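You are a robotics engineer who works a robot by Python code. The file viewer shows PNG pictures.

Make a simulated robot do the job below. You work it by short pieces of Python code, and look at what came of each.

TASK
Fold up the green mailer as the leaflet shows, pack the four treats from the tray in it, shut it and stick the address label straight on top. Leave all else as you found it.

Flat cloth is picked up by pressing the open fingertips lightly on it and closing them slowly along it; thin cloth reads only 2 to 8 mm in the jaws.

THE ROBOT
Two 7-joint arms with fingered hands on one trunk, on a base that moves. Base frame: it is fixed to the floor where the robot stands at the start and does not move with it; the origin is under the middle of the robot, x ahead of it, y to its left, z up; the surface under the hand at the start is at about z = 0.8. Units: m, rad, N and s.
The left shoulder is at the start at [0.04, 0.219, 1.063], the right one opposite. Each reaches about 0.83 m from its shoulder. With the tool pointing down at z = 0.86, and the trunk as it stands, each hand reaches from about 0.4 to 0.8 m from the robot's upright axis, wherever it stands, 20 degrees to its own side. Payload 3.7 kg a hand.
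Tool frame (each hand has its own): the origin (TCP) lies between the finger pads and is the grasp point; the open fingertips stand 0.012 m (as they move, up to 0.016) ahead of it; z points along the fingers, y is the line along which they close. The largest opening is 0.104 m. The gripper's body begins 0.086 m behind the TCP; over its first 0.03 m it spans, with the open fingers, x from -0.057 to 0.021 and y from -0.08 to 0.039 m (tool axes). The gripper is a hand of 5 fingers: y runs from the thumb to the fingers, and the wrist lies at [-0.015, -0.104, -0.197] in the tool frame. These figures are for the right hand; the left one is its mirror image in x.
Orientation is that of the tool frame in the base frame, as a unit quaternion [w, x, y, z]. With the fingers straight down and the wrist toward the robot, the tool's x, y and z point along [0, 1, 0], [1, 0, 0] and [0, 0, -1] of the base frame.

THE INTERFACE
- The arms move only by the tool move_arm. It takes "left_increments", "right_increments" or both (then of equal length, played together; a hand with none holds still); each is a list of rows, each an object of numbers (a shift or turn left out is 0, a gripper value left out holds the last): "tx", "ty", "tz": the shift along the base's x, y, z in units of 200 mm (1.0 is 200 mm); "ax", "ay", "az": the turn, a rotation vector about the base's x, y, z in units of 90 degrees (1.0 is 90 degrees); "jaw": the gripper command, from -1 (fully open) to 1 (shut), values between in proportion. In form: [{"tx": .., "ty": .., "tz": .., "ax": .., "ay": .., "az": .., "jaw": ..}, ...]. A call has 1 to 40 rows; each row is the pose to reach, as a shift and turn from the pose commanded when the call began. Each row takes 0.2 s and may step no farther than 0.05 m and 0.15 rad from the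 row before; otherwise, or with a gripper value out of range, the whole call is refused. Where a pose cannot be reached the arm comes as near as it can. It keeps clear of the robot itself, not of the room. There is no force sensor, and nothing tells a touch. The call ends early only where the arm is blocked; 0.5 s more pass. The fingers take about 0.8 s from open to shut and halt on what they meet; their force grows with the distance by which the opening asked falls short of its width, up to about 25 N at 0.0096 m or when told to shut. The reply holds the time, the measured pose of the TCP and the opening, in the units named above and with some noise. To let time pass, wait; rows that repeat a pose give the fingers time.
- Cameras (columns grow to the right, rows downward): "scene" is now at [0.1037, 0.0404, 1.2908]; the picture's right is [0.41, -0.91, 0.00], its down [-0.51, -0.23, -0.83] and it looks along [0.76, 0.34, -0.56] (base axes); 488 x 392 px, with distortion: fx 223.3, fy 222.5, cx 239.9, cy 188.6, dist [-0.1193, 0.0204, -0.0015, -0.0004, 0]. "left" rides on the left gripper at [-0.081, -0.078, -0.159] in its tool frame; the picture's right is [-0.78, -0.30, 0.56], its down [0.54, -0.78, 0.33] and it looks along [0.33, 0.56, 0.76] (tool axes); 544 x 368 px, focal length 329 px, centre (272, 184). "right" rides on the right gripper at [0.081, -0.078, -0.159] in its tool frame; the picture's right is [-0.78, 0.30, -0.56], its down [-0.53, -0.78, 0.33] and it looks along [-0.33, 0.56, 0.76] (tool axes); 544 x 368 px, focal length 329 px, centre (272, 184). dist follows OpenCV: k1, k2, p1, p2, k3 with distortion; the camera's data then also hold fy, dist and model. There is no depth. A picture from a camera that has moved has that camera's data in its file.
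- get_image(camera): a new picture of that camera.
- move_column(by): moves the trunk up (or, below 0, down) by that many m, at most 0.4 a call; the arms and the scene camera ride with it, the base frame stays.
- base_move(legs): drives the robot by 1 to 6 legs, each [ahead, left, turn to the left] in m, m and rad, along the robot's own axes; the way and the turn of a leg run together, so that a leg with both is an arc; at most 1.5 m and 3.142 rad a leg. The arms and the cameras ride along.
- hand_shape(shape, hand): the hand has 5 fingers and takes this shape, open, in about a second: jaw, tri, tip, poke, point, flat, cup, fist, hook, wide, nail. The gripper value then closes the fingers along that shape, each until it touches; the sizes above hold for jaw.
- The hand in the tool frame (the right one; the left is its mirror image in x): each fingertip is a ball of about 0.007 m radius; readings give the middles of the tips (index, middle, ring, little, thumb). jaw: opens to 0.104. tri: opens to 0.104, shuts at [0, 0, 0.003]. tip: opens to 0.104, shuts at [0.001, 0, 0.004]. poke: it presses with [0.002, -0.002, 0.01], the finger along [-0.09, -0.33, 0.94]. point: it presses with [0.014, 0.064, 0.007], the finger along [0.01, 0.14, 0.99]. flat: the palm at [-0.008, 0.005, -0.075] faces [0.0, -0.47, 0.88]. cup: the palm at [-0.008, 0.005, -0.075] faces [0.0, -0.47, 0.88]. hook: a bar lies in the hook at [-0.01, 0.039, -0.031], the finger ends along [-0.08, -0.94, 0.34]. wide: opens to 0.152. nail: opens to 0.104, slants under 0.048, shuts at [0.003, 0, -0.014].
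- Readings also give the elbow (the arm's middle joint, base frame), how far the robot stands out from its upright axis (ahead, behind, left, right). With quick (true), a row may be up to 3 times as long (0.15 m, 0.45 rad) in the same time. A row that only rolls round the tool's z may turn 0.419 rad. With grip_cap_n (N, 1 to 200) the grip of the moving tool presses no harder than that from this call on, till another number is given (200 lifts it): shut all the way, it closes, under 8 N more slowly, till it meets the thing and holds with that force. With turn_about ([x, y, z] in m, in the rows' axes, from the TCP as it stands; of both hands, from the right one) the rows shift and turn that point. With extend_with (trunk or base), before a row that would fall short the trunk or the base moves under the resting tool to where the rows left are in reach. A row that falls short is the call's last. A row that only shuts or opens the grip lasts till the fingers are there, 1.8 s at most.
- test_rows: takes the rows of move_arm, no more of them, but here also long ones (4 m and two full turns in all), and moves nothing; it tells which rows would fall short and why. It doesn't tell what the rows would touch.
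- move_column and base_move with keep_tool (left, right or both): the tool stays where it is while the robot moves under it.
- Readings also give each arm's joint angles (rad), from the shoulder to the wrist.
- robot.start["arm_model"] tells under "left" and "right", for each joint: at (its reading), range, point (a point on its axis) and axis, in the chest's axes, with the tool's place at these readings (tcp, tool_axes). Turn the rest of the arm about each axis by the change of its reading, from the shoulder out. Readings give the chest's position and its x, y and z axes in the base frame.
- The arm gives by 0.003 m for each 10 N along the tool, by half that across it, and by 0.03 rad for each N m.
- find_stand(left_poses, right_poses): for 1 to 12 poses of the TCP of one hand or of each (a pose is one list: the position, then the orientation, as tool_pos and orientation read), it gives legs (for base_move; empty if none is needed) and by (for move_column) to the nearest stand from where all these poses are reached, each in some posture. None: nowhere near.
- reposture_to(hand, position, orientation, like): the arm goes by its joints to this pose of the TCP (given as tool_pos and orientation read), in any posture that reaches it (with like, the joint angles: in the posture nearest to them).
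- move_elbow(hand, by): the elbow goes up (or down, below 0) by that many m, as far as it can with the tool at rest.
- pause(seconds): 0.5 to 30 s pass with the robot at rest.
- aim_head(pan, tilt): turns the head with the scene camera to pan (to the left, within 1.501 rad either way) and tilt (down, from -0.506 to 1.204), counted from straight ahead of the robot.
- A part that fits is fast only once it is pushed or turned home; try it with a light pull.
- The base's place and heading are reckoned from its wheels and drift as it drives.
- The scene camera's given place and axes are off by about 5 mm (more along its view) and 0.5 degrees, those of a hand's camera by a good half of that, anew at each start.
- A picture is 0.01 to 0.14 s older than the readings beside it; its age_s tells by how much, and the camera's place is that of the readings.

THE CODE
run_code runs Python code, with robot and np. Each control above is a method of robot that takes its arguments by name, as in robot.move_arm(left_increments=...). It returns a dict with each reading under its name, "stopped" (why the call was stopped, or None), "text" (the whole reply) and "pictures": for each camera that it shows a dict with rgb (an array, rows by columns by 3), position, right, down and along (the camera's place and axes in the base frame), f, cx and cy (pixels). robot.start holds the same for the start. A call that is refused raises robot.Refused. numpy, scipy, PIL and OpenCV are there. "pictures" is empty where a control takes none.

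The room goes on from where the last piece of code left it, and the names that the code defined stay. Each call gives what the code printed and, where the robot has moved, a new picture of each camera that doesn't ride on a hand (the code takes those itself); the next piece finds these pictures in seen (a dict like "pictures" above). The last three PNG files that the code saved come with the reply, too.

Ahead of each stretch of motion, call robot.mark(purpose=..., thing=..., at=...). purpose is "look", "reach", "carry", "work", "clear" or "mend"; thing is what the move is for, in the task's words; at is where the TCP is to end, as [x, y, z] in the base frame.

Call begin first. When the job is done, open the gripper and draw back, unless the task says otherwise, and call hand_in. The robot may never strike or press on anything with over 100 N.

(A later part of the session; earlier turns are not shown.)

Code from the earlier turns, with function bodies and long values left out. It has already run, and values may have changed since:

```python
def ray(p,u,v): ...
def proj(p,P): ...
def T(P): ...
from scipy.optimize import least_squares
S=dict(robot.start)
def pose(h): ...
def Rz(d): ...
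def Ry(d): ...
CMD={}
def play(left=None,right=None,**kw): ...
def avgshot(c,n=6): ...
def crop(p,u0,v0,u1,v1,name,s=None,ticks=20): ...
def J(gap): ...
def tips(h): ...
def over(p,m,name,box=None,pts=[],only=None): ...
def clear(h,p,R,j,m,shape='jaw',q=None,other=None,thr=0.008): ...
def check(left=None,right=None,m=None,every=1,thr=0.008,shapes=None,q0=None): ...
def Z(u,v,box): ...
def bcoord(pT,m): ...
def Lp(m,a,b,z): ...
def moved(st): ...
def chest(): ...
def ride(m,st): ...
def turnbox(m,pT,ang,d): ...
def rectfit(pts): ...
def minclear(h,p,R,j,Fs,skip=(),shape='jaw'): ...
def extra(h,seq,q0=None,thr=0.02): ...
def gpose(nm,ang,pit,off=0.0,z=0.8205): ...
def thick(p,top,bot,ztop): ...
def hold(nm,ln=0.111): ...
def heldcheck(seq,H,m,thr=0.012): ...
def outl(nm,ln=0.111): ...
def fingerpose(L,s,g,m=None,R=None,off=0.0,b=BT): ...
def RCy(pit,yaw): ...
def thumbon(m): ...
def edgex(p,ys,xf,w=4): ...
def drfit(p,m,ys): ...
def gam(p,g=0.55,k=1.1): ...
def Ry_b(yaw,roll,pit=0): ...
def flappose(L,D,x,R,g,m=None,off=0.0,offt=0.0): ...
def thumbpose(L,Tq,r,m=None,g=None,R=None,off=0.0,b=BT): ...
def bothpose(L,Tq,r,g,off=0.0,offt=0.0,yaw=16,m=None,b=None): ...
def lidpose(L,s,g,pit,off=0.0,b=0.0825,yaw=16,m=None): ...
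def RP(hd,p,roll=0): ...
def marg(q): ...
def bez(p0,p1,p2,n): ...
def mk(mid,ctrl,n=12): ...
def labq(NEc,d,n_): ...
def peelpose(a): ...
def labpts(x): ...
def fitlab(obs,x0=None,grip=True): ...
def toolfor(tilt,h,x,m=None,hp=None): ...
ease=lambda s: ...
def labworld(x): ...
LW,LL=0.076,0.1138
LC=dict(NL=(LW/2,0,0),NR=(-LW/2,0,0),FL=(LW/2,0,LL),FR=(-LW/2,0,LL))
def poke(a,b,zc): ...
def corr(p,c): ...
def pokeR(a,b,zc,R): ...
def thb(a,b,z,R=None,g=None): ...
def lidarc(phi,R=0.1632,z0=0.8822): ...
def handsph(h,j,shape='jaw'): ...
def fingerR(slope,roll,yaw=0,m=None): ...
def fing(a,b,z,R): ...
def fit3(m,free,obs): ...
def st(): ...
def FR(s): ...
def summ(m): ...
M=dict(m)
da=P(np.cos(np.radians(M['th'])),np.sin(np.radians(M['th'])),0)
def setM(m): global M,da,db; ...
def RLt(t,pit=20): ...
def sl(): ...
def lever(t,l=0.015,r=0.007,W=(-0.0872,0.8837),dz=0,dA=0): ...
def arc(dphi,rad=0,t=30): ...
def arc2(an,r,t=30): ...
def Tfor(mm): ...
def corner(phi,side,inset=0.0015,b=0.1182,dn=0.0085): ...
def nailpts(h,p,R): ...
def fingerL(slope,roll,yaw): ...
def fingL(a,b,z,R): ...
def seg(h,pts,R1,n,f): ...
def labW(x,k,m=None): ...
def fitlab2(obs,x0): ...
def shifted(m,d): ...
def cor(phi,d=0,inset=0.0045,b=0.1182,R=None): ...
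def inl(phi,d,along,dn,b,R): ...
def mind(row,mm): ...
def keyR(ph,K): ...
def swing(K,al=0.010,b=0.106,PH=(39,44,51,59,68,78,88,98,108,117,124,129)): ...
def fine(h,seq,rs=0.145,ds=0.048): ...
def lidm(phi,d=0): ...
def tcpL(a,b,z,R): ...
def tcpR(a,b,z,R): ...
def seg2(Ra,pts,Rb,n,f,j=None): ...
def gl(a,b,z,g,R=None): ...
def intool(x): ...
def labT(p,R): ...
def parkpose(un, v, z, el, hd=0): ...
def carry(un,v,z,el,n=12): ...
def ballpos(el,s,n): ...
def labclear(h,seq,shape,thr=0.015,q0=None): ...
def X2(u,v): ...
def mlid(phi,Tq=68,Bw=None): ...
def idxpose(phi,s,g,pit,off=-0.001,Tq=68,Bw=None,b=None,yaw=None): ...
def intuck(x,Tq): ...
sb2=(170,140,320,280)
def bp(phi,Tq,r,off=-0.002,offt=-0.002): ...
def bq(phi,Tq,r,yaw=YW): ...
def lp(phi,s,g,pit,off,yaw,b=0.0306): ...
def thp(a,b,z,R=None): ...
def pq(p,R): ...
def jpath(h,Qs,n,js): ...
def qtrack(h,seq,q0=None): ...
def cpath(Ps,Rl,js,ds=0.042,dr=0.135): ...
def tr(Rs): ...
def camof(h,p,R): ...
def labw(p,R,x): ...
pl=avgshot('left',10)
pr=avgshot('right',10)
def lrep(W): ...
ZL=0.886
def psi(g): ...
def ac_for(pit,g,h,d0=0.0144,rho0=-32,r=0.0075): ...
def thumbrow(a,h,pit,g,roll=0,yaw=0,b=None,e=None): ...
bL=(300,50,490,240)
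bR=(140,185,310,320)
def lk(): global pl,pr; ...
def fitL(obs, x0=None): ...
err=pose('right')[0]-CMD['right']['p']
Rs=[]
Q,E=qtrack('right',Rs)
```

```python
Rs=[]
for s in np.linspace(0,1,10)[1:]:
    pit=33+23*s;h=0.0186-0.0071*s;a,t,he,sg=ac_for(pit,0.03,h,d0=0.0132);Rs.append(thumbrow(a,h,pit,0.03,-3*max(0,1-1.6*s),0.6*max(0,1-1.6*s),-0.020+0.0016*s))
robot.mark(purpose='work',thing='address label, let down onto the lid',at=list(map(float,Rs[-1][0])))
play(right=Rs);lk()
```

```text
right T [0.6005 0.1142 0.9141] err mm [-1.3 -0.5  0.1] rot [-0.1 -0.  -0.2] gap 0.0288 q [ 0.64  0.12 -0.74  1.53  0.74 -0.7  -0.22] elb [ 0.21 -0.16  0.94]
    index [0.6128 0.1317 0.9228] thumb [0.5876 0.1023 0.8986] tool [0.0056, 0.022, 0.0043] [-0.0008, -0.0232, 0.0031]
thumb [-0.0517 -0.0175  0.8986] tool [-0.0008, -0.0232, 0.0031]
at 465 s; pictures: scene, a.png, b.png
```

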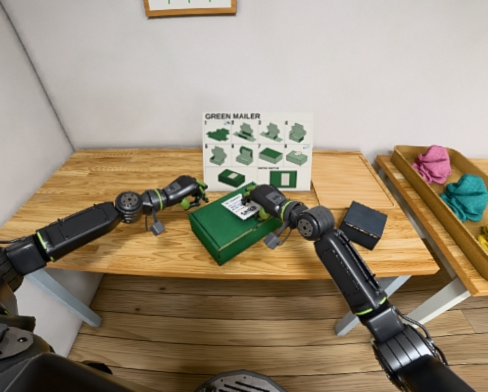

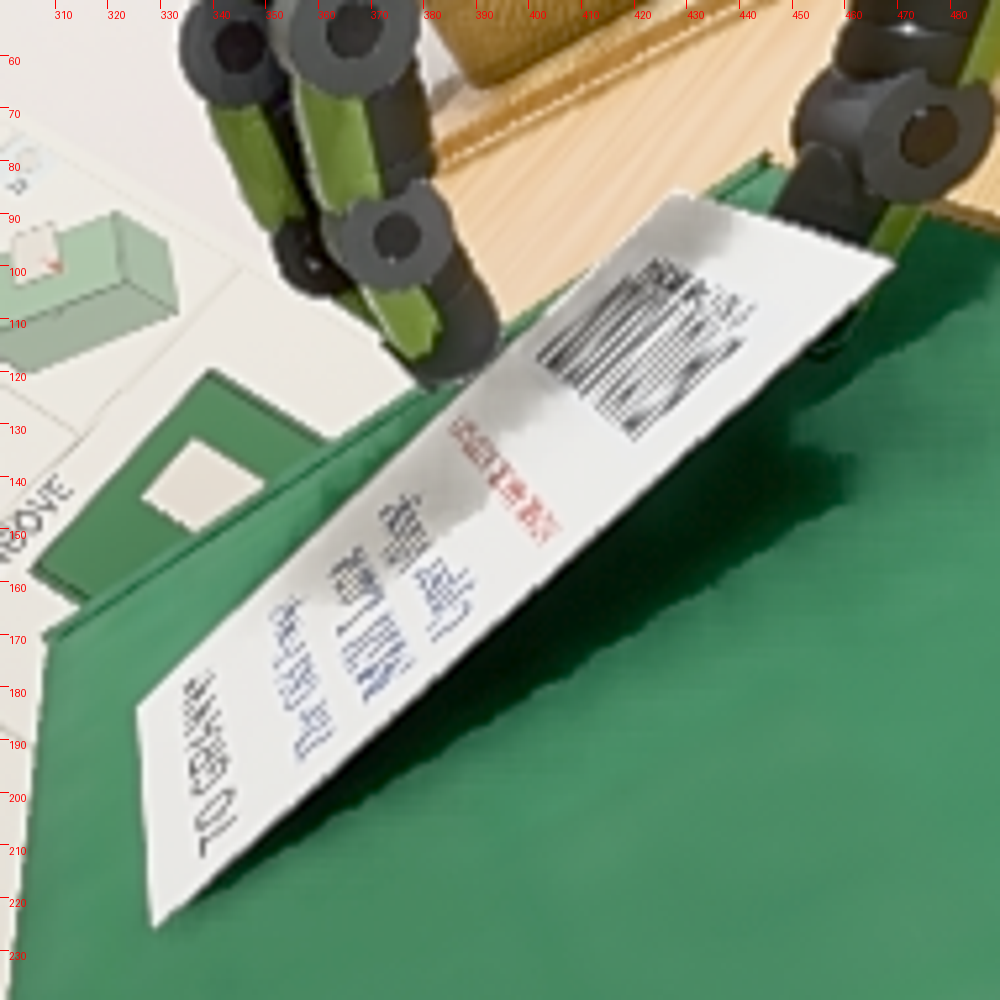

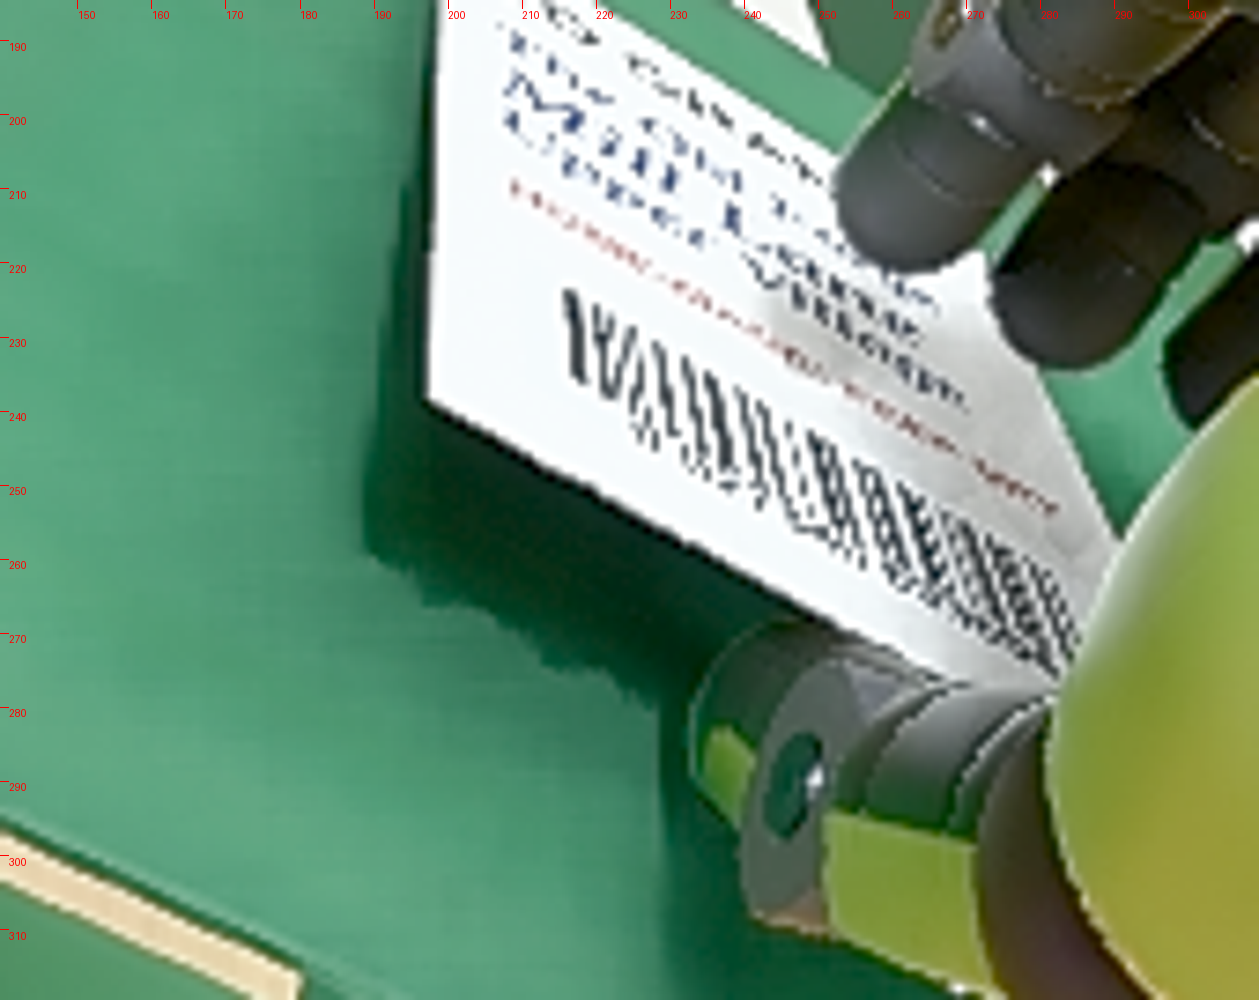

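```python
x=fitL([(pl,'NL',*Z(897,263,bL)),(pl,'FL',*Z(153,930,bL)),(pl,'FR',*Z(135,708,bL)),(pl,'NR',*Z(673,189,bL)),(pr,'NL',*Z(426,400,bR)),(pr,'FLFR',*Z(700,65,bR)),(pr,'NLNR',*Z(810,615,bR)),(pr,'FRNR',*Z(1090,470,bR))])
pc,Rc,jc=CMD['right']['p'],CMD['right']['R'],CMD['right']['j']
Rs=[(pc+da*a+[0,0,z],Rc,jc) for a,z in ((-0.0005,-0.0015),(-0.0015,-0.003),(-0.003,-0.0035),(-0.0045,-0.0035))]
play(right=Rs);lk()
```

```text
far [ 0.0594 -0.0151  0.8874] yaw 0.7 tilt 11.4 near [-0.0521 -0.0164  0.9099] edge-ball [-0.0005  0.0011  0.0113] [-0.9 -0.6 -0.7 -0.2 -0.   0.3 -0.  -0.3 -0.4  0.5 -1.  -0.2 -1.2  1.1]
right T [0.5985 0.1115 0.9099] err mm [ 0.1 -0.4 -0.6] rot [-0.2  0.1 -0.2] gap 0.0294 q [ 0.64  0.15 -0.76  1.54  0.74 -0.68 -0.19] elb [ 0.21 -0.17  0.94]
    index [0.6108 0.129  0.9186] thumb [0.5859 0.1008 0.895 ] tool [0.0056, 0.022, 0.0043] [-0.0001, -0.022, 0.0032]
thumb [-0.0539 -0.0176  0.895 ] tool [-0.0001, -0.022, 0.0032]
at 466 s; pictures: scene, a.png, b.png
```

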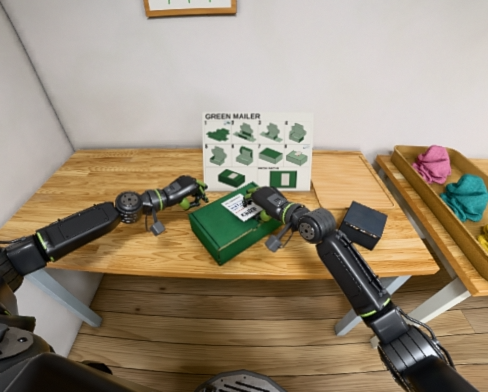

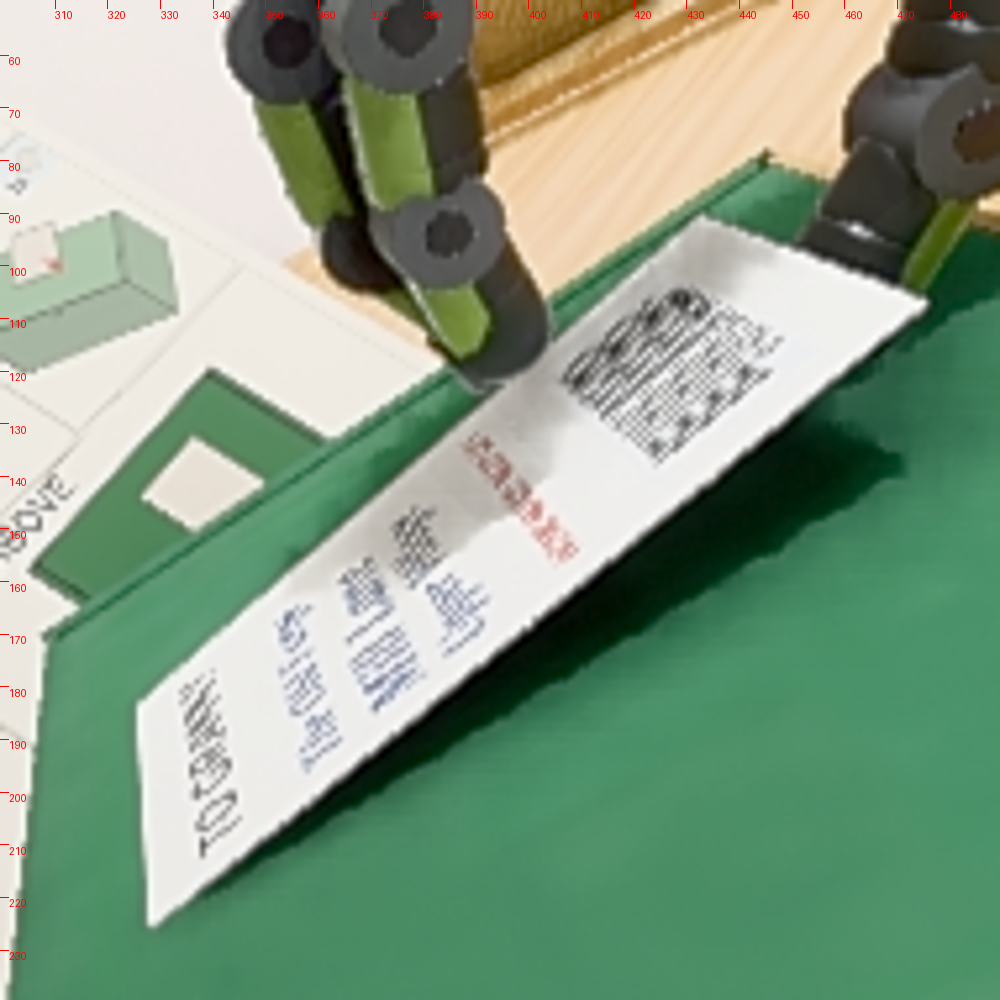

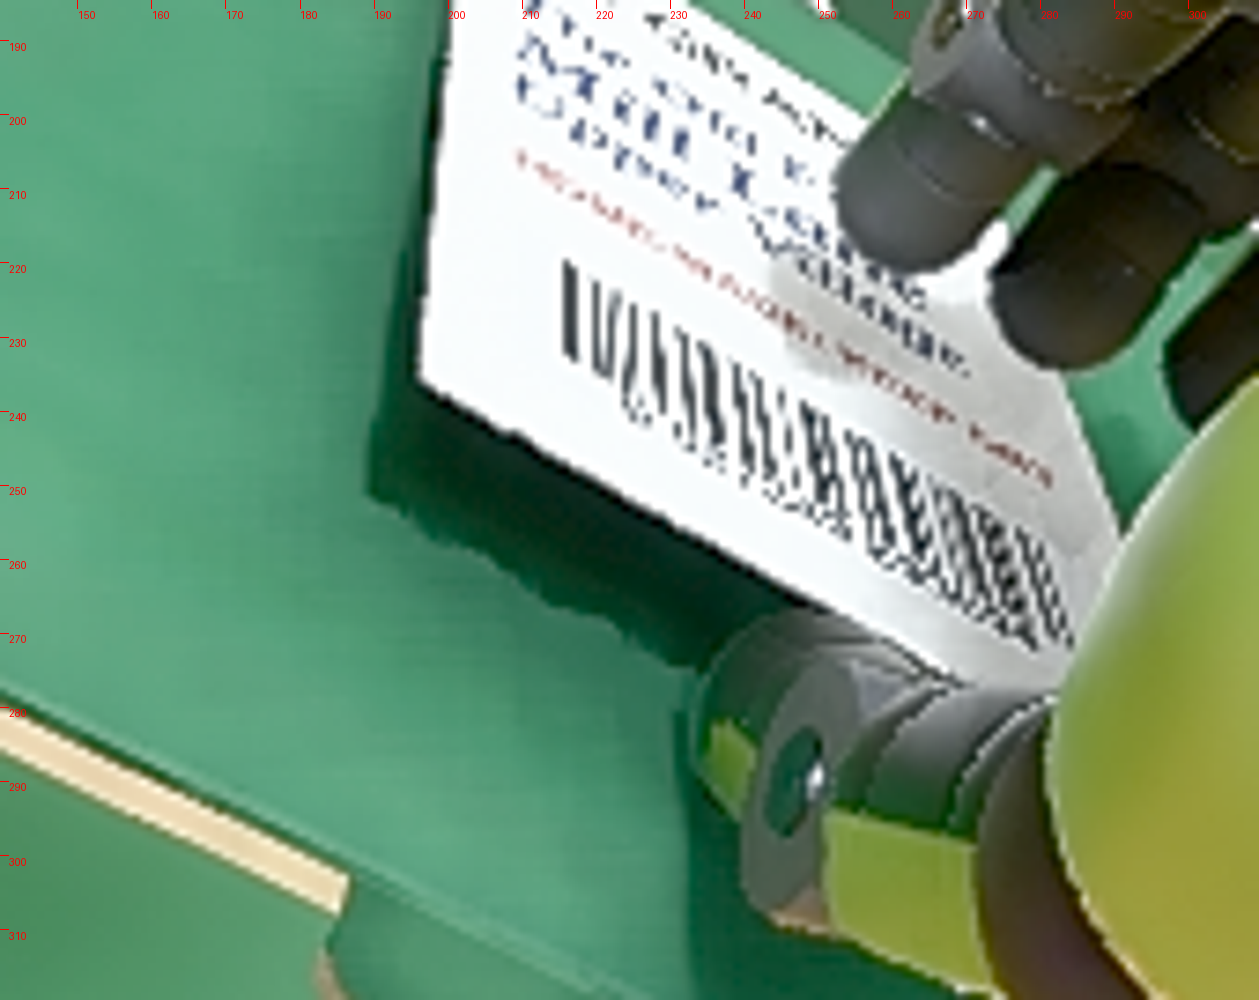

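```python
x=fitL([(pl,'NL',*Z(930,301,bL)),(pl,'FL',*Z(149,930,bL)),(pl,'FR',*Z(135,705,bL)),(pl,'NR',*Z(698,215,bL)),(pr,'NL',*Z(418,381,bR)),(pr,'FLFR',*Z(760,50,bR)),(pr,'NLNR',*Z(810,600,bR)),(pr,'FRNR',*Z(1090,455,bR))])
pc=CMD['right']['p']
Rs=[(pc+da*a,Rc,jc) for a in (-0.001,-0.002,-0.003,-0.004)]
play(right=Rs);lk()
```

```text
far [ 0.0596 -0.0161  0.8872] yaw 0.7 tilt 8.5 near [-0.0529 -0.0175  0.9041] edge-ball [0.001  0.0001 0.0091] [-1.8 -1.1 -0.1 -0.9 -0.2  0.5 -0.6 -0.1 -1.4  0.5 -1.1 -0.7 -0.7  0.9]
right T [0.5944 0.1082 0.9094] err mm [-1.  -1.  -1.1] rot [-0.   0.1 -0.2] gap 0.0298 q [ 0.63  0.16 -0.76  1.56  0.74 -0.68 -0.18] elb [ 0.21 -0.18  0.94]
    index [0.6066 0.1258 0.9181] thumb [0.5812 0.097  0.8944] tool [0.0056, 0.022, 0.0043] [-0.0002, -0.0228, 0.0028]
thumb [-0.06   -0.0175  0.8944] tool [-0.0002, -0.0228, 0.0028]
at 467 s; pictures: scene, a.png, b.png
```

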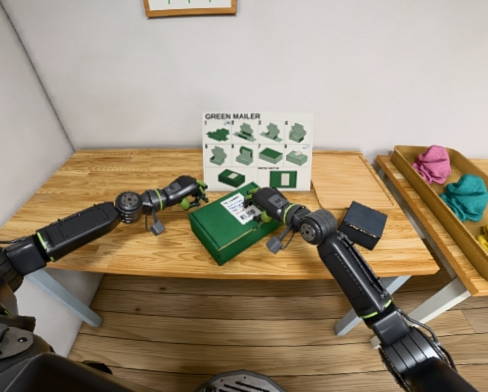

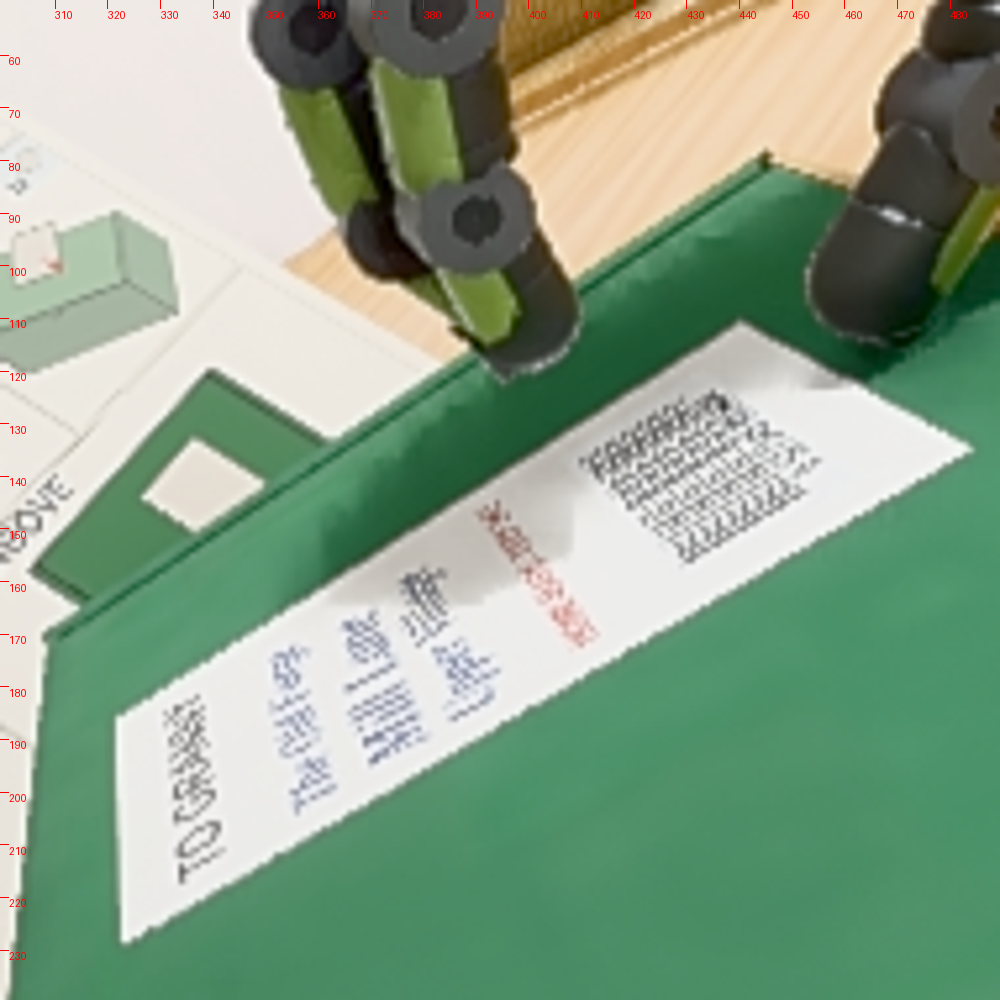

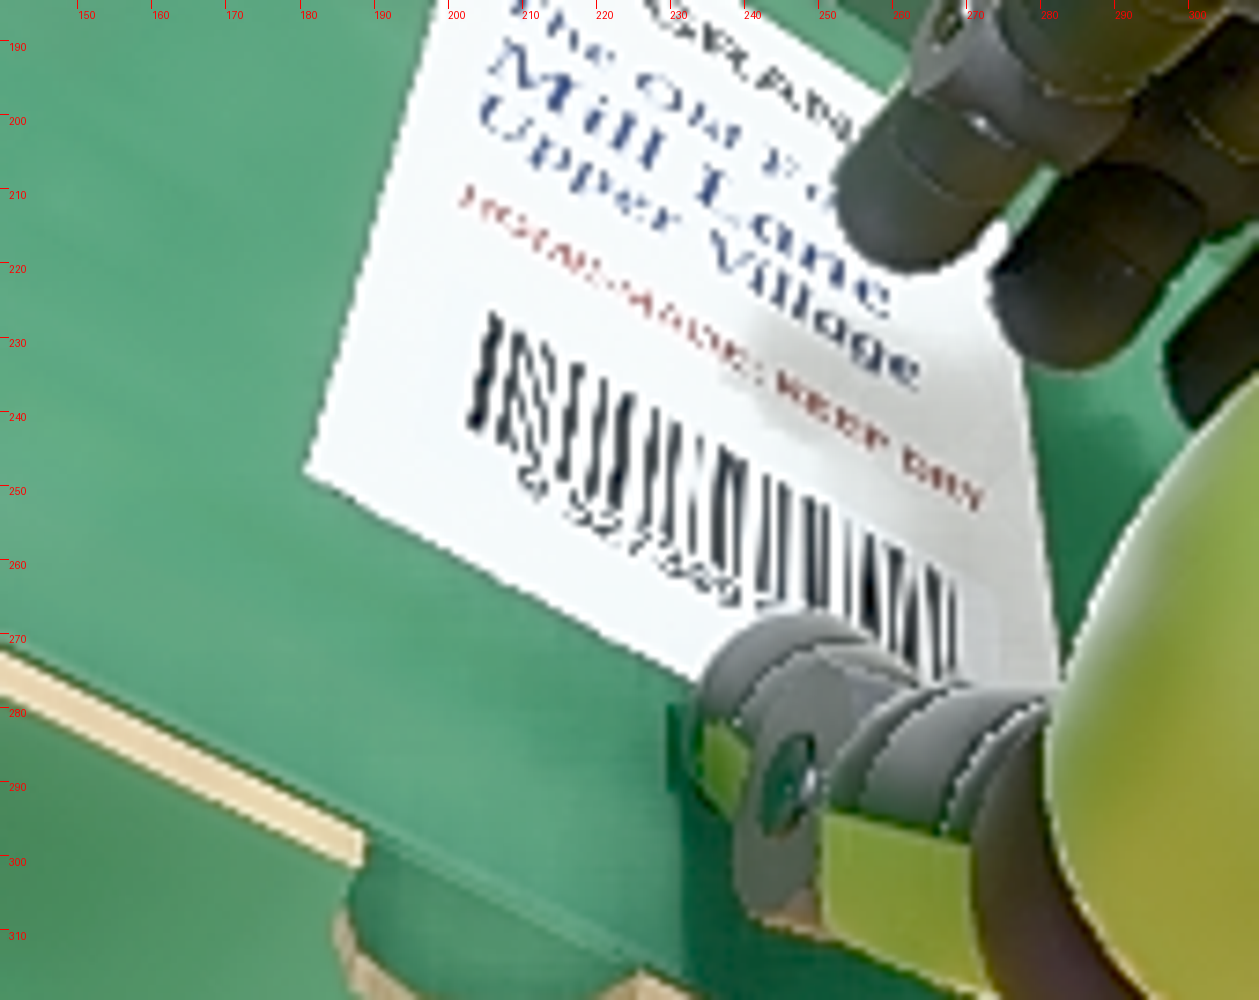

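```python
x=fitL([(pl,'NL',*Z(977,449,bL)),(pl,'FL',*Z(121,947,bL)),(pl,'FR',*Z(115,716,bL)),(pl,'NR',*Z(741,319,bL)),(pr,'NL',*Z(302,471,bR)),(pr,'FLFR',*Z(760,22,bR)),(pr,'NLNR',*Z(690,680,bR)),(pr,'FRNR',*Z(1045,540,bR)),(pr,'NLFL',*Z(431,10,bR))],[0.06,-0.016,0,0,0.886])
ps=avgshot('scene',10);over(gam(pr,0.7,1),M,'a',only=['L','F']);crop(ps,*sb2,'b')
LBL0=dict(pl=pl,pr=pr)
```

```text
far [ 0.0639 -0.0163  0.887 ] yaw -0.2 tilt 0.0 near [-0.0499 -0.016   0.8871] edge-ball [ 0.0102  0.0015 -0.0073] [-1.5 -1.1 -0.3 -0.5  0.5  0.9  0.   0.1 -0.9  0.4 -0.3 -0.8 -0.3  0.1  0.7]
at 467 s; pictures: a.png, b.png
```

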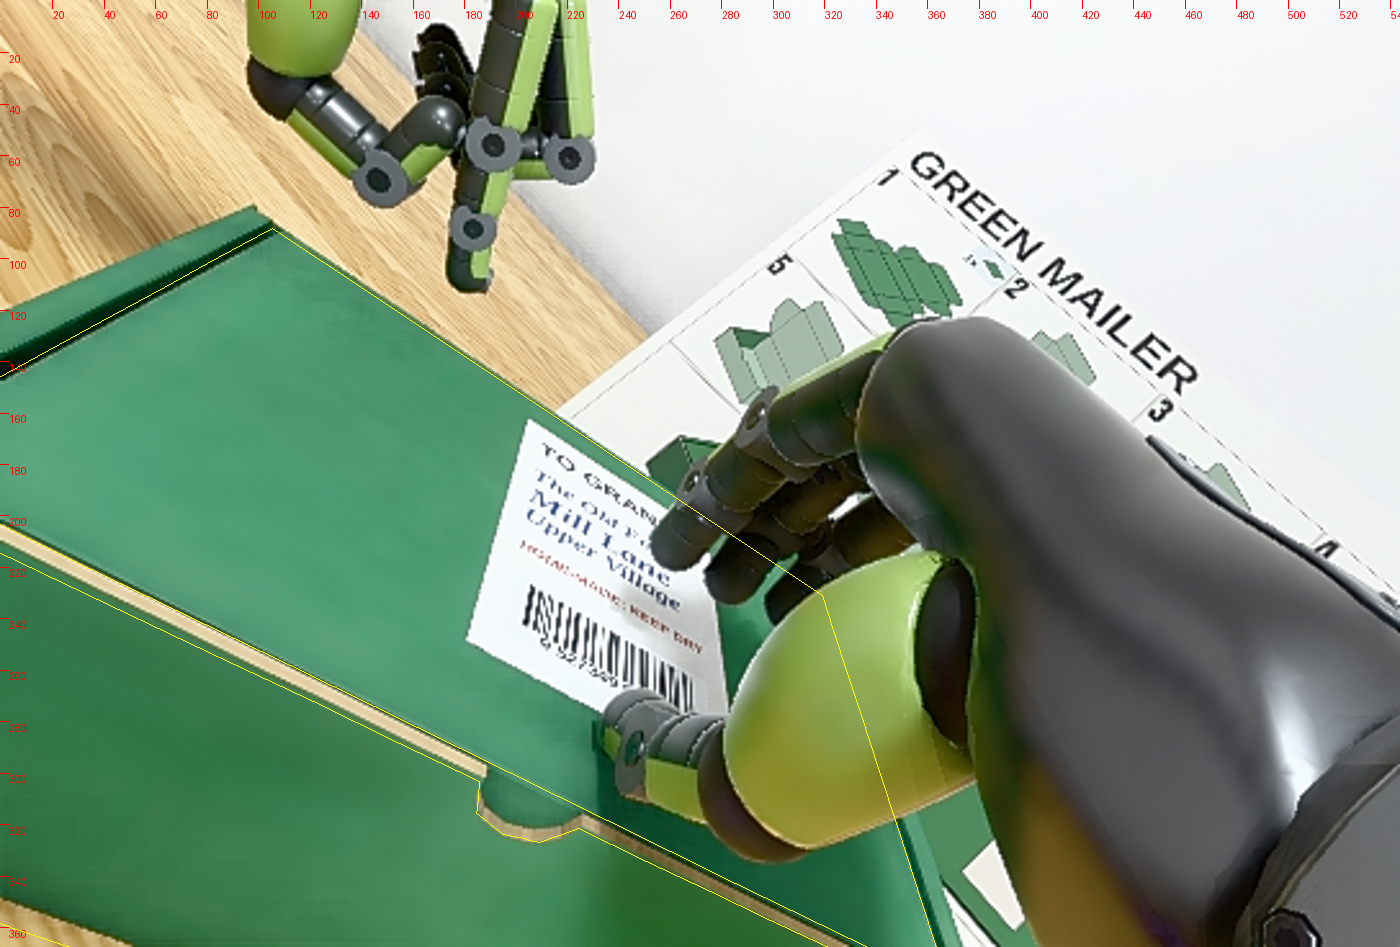

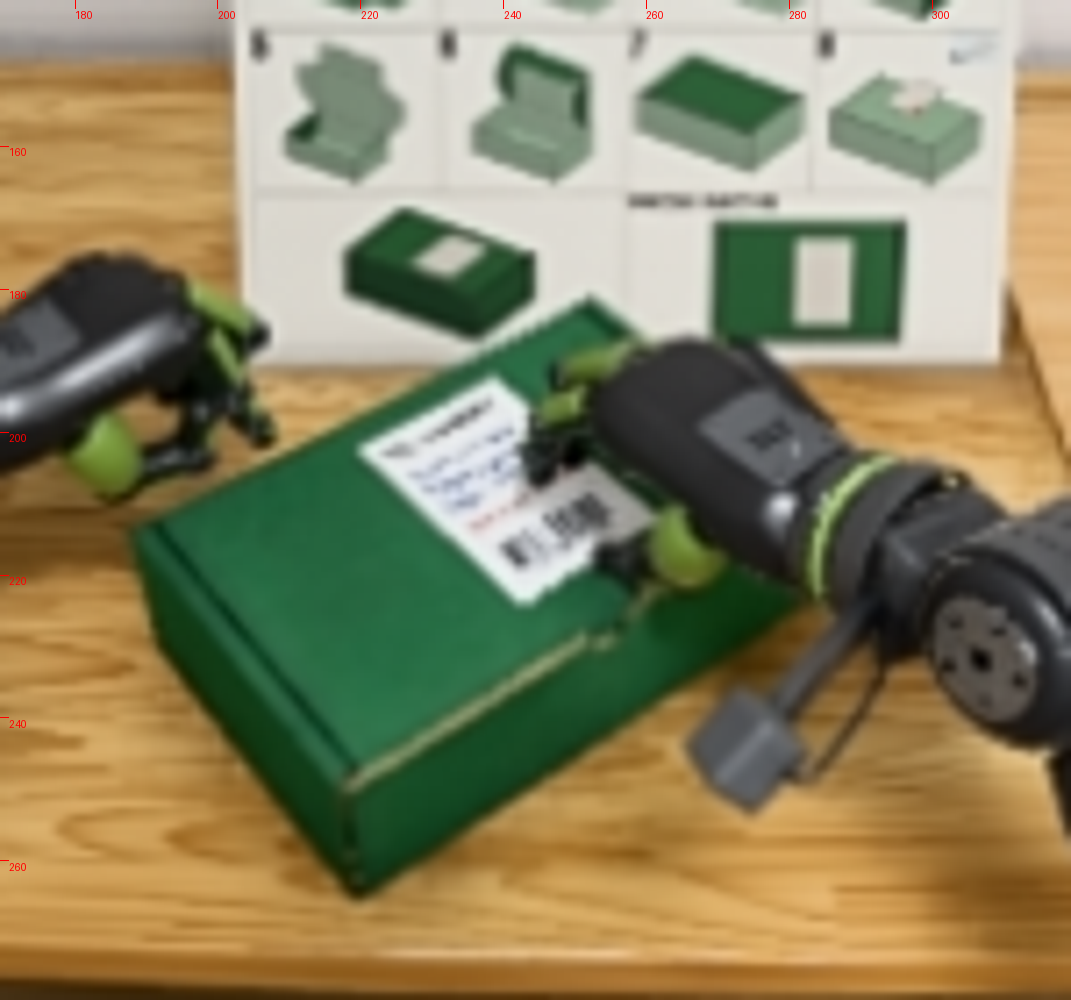

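```python
err=pose('right')[0]-CMD['right']['p'];BL=-0.016
def fingrow(a,z,pit,g=0.104,b=None):
    R=RP(M['th'],pit);return (Lp(M,a,BL+0.0085 if b is None else b,z)-R@np.array([0.006,g/2+0.007,0.004])-err,R,J(g))
Rs=[thumbrow(a,z-ZL,pit,g,b=b) for a,z,pit,g,b in ((-0.067,0.90,60,0.04,-0.0175),(-0.084,0.902,67,0.065,-0.016),(-0.101,0.897,74,0.09,-0.015))]
Rs+=[fingrow(a,z,p) for a,z,p in ((0.007,0.909,80),(0.007,0.901,82),(0.007,0.897,82),(0.007,0.8945,82),(0.007,0.8925,82),(0.007,0.891,82))]
Rs=fine('right',Rs);check(right=[(p+err,R,j) for p,R,j in Rs],m=M,thr=0.006);t_=tr(Rs);print(t_)
```

```text
r 0 [0.593 0.107 0.917]   L:th 4
r 5 [0.585 0.105 0.893]   L:ix 2,mi 2
r 6 [0.585 0.105 0.89 ]   L:ix -0,mi -0,ri 4,ix_ 4
r 7 [0.585 0.105 0.888]   L:ix -2,mi -2,ri 2,ix_ 2
r 8 [0.585 0.105 0.887]  [ 0.86  0.07 -0.88  1.4   0.72 -1.12 -0.02] L:ix -4,mi -4,ri 0,ix_ 1
every row is in reach
at 467 s; pictures: scene
```

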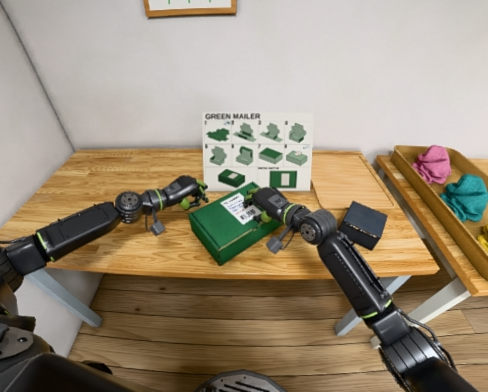

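```python
robot.mark(purpose='work',thing='address label, pressed onto the lid',at=list(map(float,Rs[-1][0])))
play(right=Rs);print(bcoord(tips('right'),M).round(4),S['right_fingertips']);lk()
```

```text
right T [0.5844 0.1048 0.8885] err mm [-1.4 -1.4  0.7] rot [ 0.1 -0.2 -0.3] gap 0.099 q [ 0.84  0.05 -0.84  1.41  0.7  -1.14 -0.04] elb [ 0.27 -0.15  0.98]
    index [0.6256 0.1466 0.8941] thumb [0.5391 0.0667 0.8794] tool [0.0058, 0.0586, 0.0028] [-0.0003, -0.0599, 0.0005]
[[ 0.0059 -0.0081  0.8941]
 [ 0.0065 -0.0249  0.8933]
 [ 0.0057 -0.0418  0.8975]
 [ 0.0005 -0.0568  0.9159]
 [-0.1118 -0.0135  0.8794]] [[0.0058, 0.0586, 0.0028], [-0.011, 0.0592, 0.0038], [-0.0279, 0.0591, -0.0005], [-0.0429, 0.0567, -0.0194], [-0.0003, -0.0599, 0.0005]]
thumb [-0.1118 -0.0135  0.8794] tool [-0.0003, -0.0599, 0.0005]
at 469 s; pictures: scene, a.png, b.png
```

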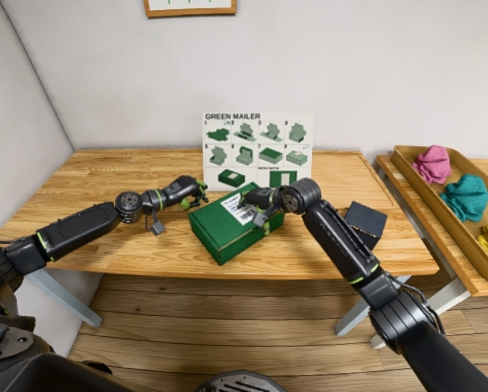

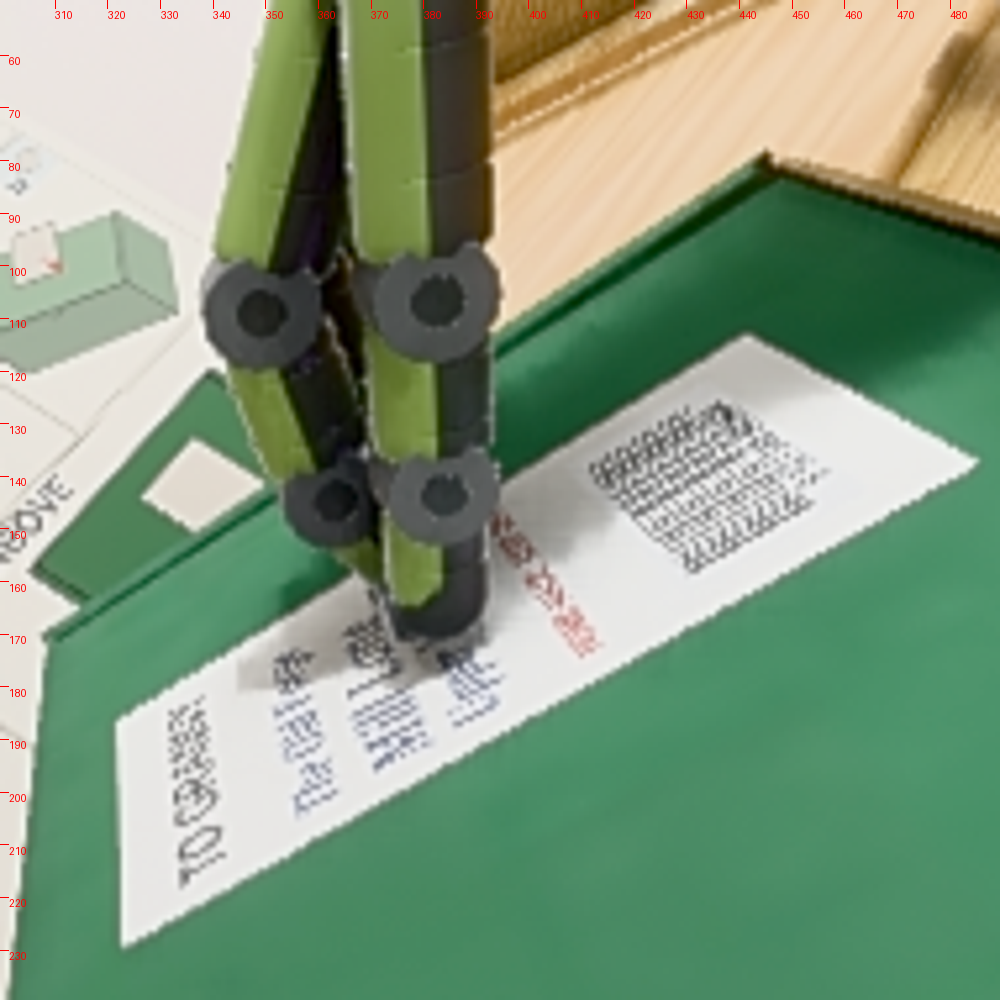

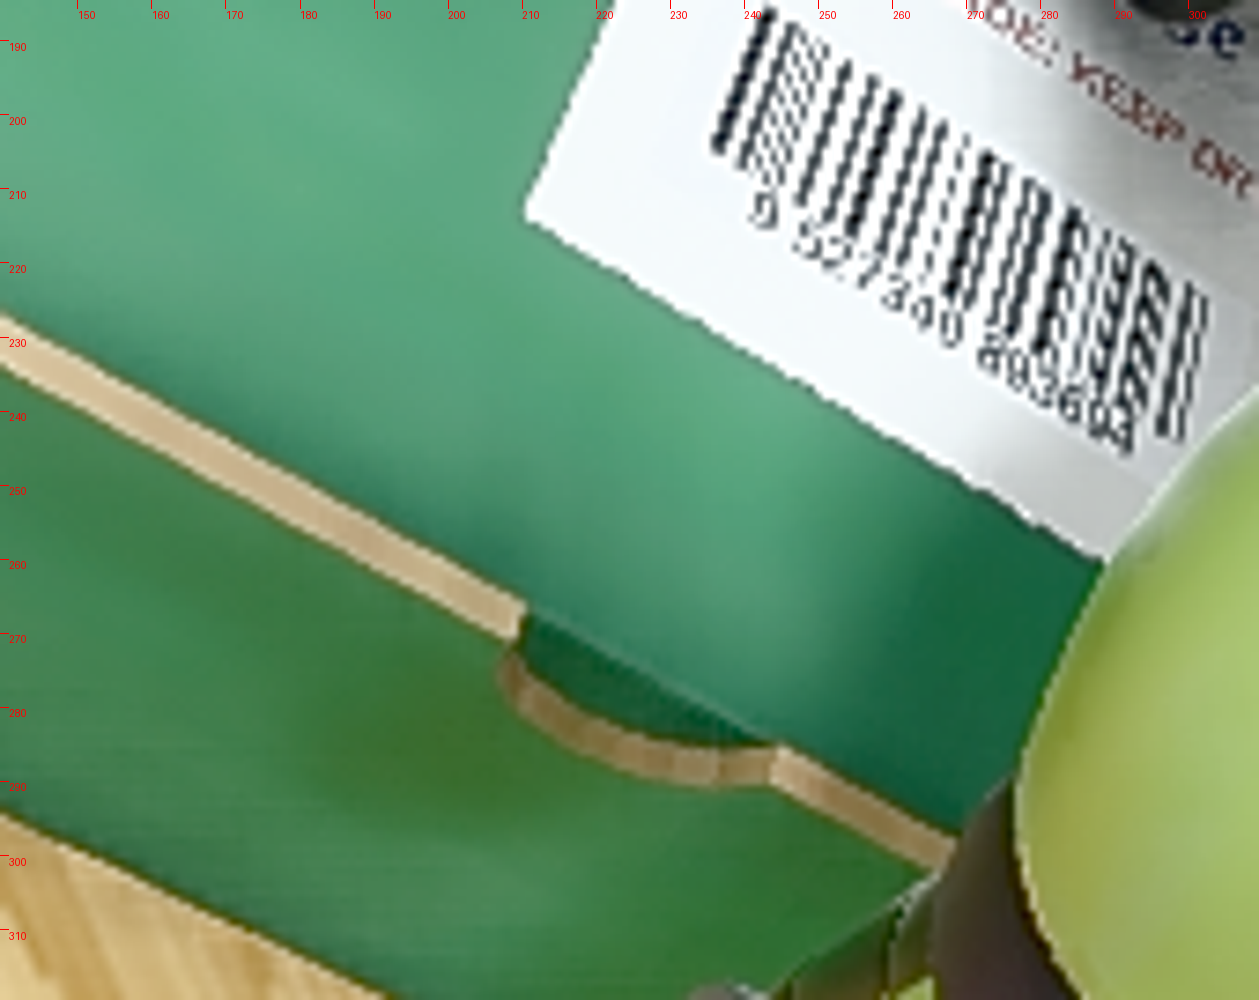

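```python
LBL1=dict(pl=pl,pr=pr)
pc,Rc=CMD['right']['p'],CMD['right']['R']
Rs=[(pc+da*a,Rc,-1.0) for a in (-0.002,-0.004,-0.006)]
robot.mark(purpose='work',thing='address label, rubbed onto the lid',at=list(map(float,Rs[-1][0])))
play(right=Rs);print(bcoord(tips('right'),M).round(4)[:2],S['right_fingertips'][:2]);lk()
a=gam(LBL1['pl'],0.7,1)['rgb'];b=gam(pl,0.7,1)['rgb'];mix=dict(pl,rgb=np.dstack([a[...,1],b[...,1],b[...,1]]));crop(mix,280,50,544,368,'b')
```

```text
right T [0.581  0.1016 0.8871] err mm [-0.2 -0.7 -0.7] rot [ 0.1 -0.1 -0.3] gap 0.099 q [ 0.83  0.07 -0.84  1.44  0.7  -1.15 -0.03] elb [ 0.26 -0.15  0.98]
    index [0.6222 0.1434 0.8926] thumb [0.5357 0.0635 0.8781] tool [0.0058, 0.0586, 0.0028] [-0.0003, -0.0599, 0.0005]
[[ 0.0013 -0.0083  0.8926]
 [ 0.0019 -0.0251  0.8917]] [[0.0058, 0.0586, 0.0028], [-0.011, 0.0592, 0.0038]]
thumb [-0.1164 -0.0137  0.8781] tool [-0.0003, -0.0599, 0.0005]
at 471 s; pictures: scene, a.png, b.png
```

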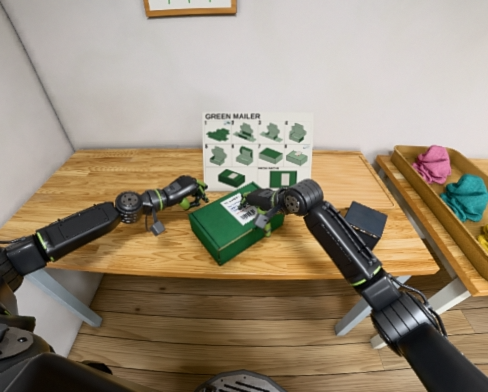

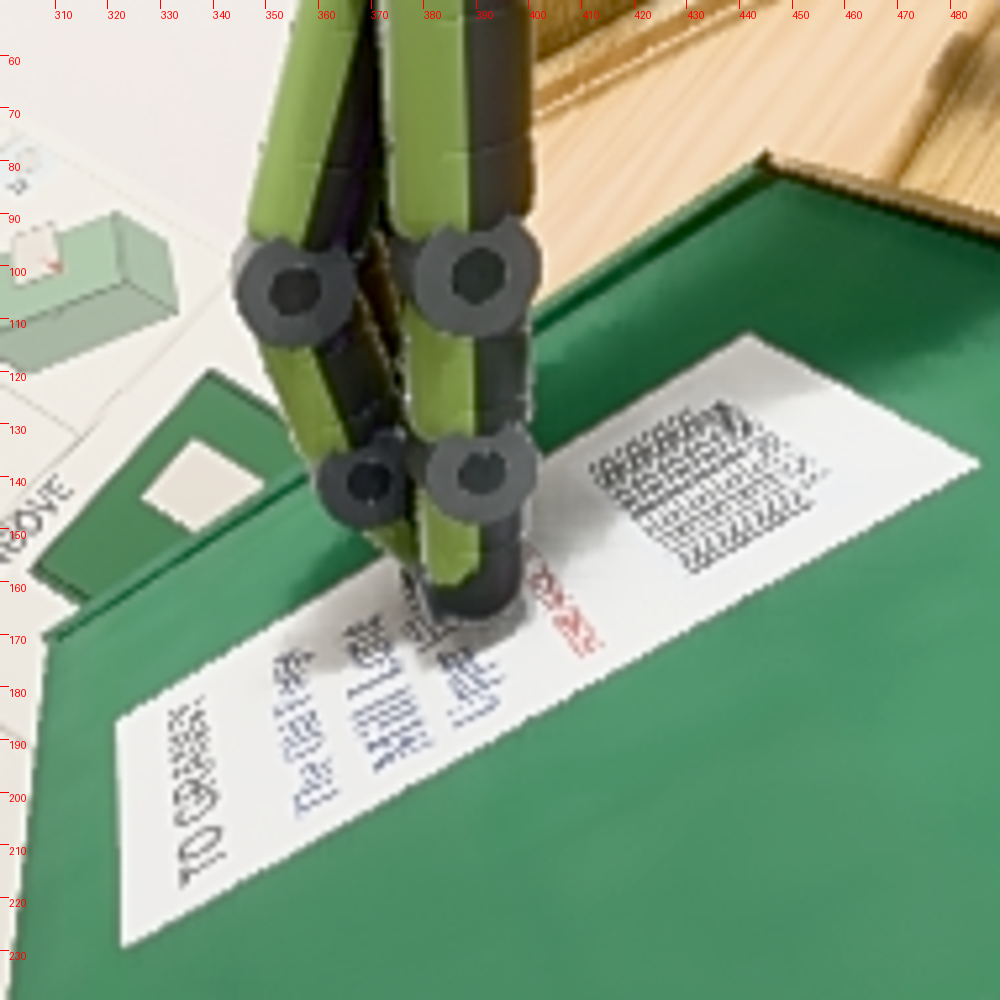

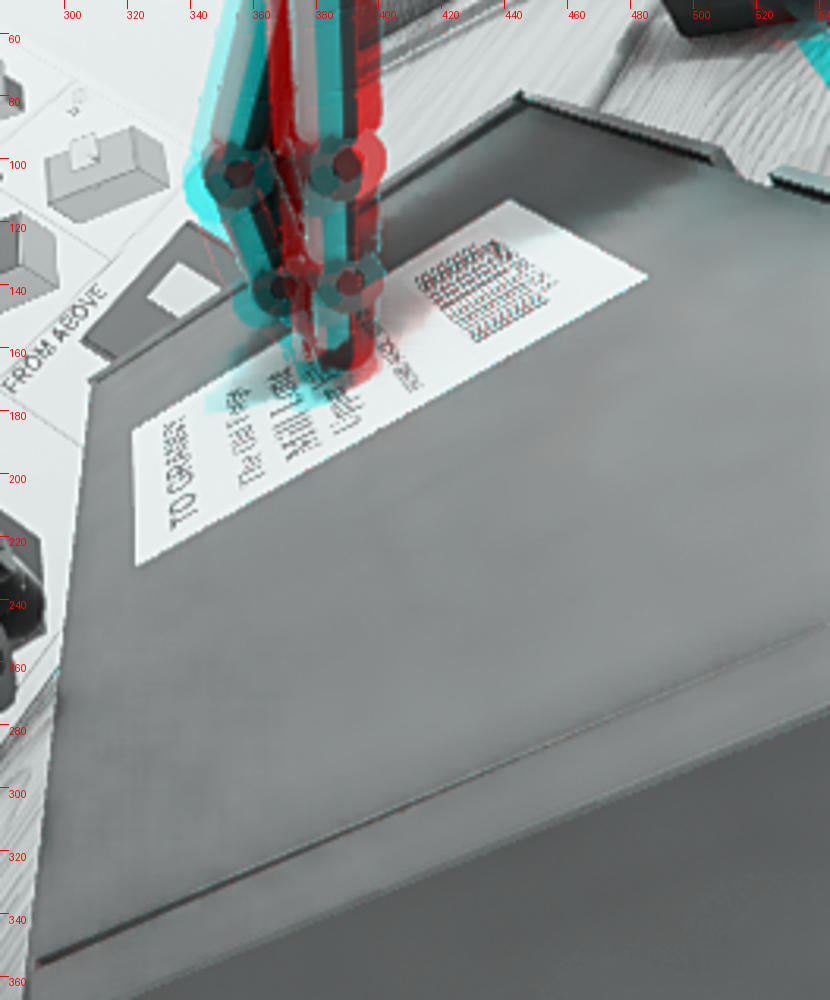

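```python
Rs=[fingrow(*v) for v in ((0.002,0.898,87),(0.018,0.90,93),(0.038,0.899,96),(0.046,0.896,96),(0.047,0.893,96),(0.047,0.8905,96),(0.047,0.8885,96),(0.047,0.8885,96))]
Rs=fine('right',Rs);check(right=[(p+err,R,j) for p,R,j in Rs],m=M,thr=0.006);t_=tr(Rs);print(t_)
if 'every row' in t_:
    robot.mark(purpose='work',thing='address label, pressed onto the lid',at=list(map(float,Rs[-1][0])))
    play(right=Rs);print(bcoord(tips('right'),M).round(4),S['right_fingertips']);lk();LBL2=dict(pl=pl,pr=pr)
```

```text
r 0 [0.581 0.102 0.899]   L:ix 3,mi 3
r 1 [0.593 0.112 0.907]   L:ix 5,mi 5
r 2 [0.609 0.126 0.909]   L:ix 4,mi 4
r 3 [0.615 0.131 0.906]   L:ix 1,mi 1,ri 5
r 4 [0.616 0.131 0.903]   L:ix -2,mi -2,ri 2,mi_ 3
r 5 [0.616 0.131 0.901]   L:ix -4,mi -4,ri -0,mi_ 1
r 6 [0.616 0.131 0.899]   L:ix -6,mi -6,ri -2,mi_ -1
r 7 [0.616 0.131 0.899]  [ 1.13 -0.17 -0.95  0.92  0.82 -1.24 -0.07] L:ix -6,mi -6,ri -2,mi_ -1
every row is in reach
right T [0.6174 0.1325 0.9019] err mm [0.5 0.1 2.2] rot [ 0.2 -0.8 -0. ] gap 0.0984 q [ 1.2  -0.12 -1.1   0.94  0.96 -1.17 -0.01] elb [ 0.33 -0.11  1.08]
    index [0.6582 0.1743 0.8937] thumb [0.5719 0.0939 0.9069] tool [0.0058, 0.0586, 0.0028] [-0.0003, -0.0599, 0.0005]
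[[ 0.0487 -0.0079  0.8937]
 [ 0.0472 -0.0244  0.8927]
 [ 0.0494 -0.0416  0.8971]
 [ 0.0488 -0.0565  0.9163]
 [-0.0691 -0.0139  0.9069]] [[0.0058, 0.0586, 0.0028], [-0.0107, 0.0573, 0.004], [-0.0279, 0.0591, -0.0005], [-0.0429, 0.0567, -0.0194], [-0.0003, -0.0599, 0.0005]]
thumb [-0.0691 -0.0139  0.9069] tool [-0.0003, -0.0599, 0.0005]
at 472 s; pictures: scene, a.png, b.png
```

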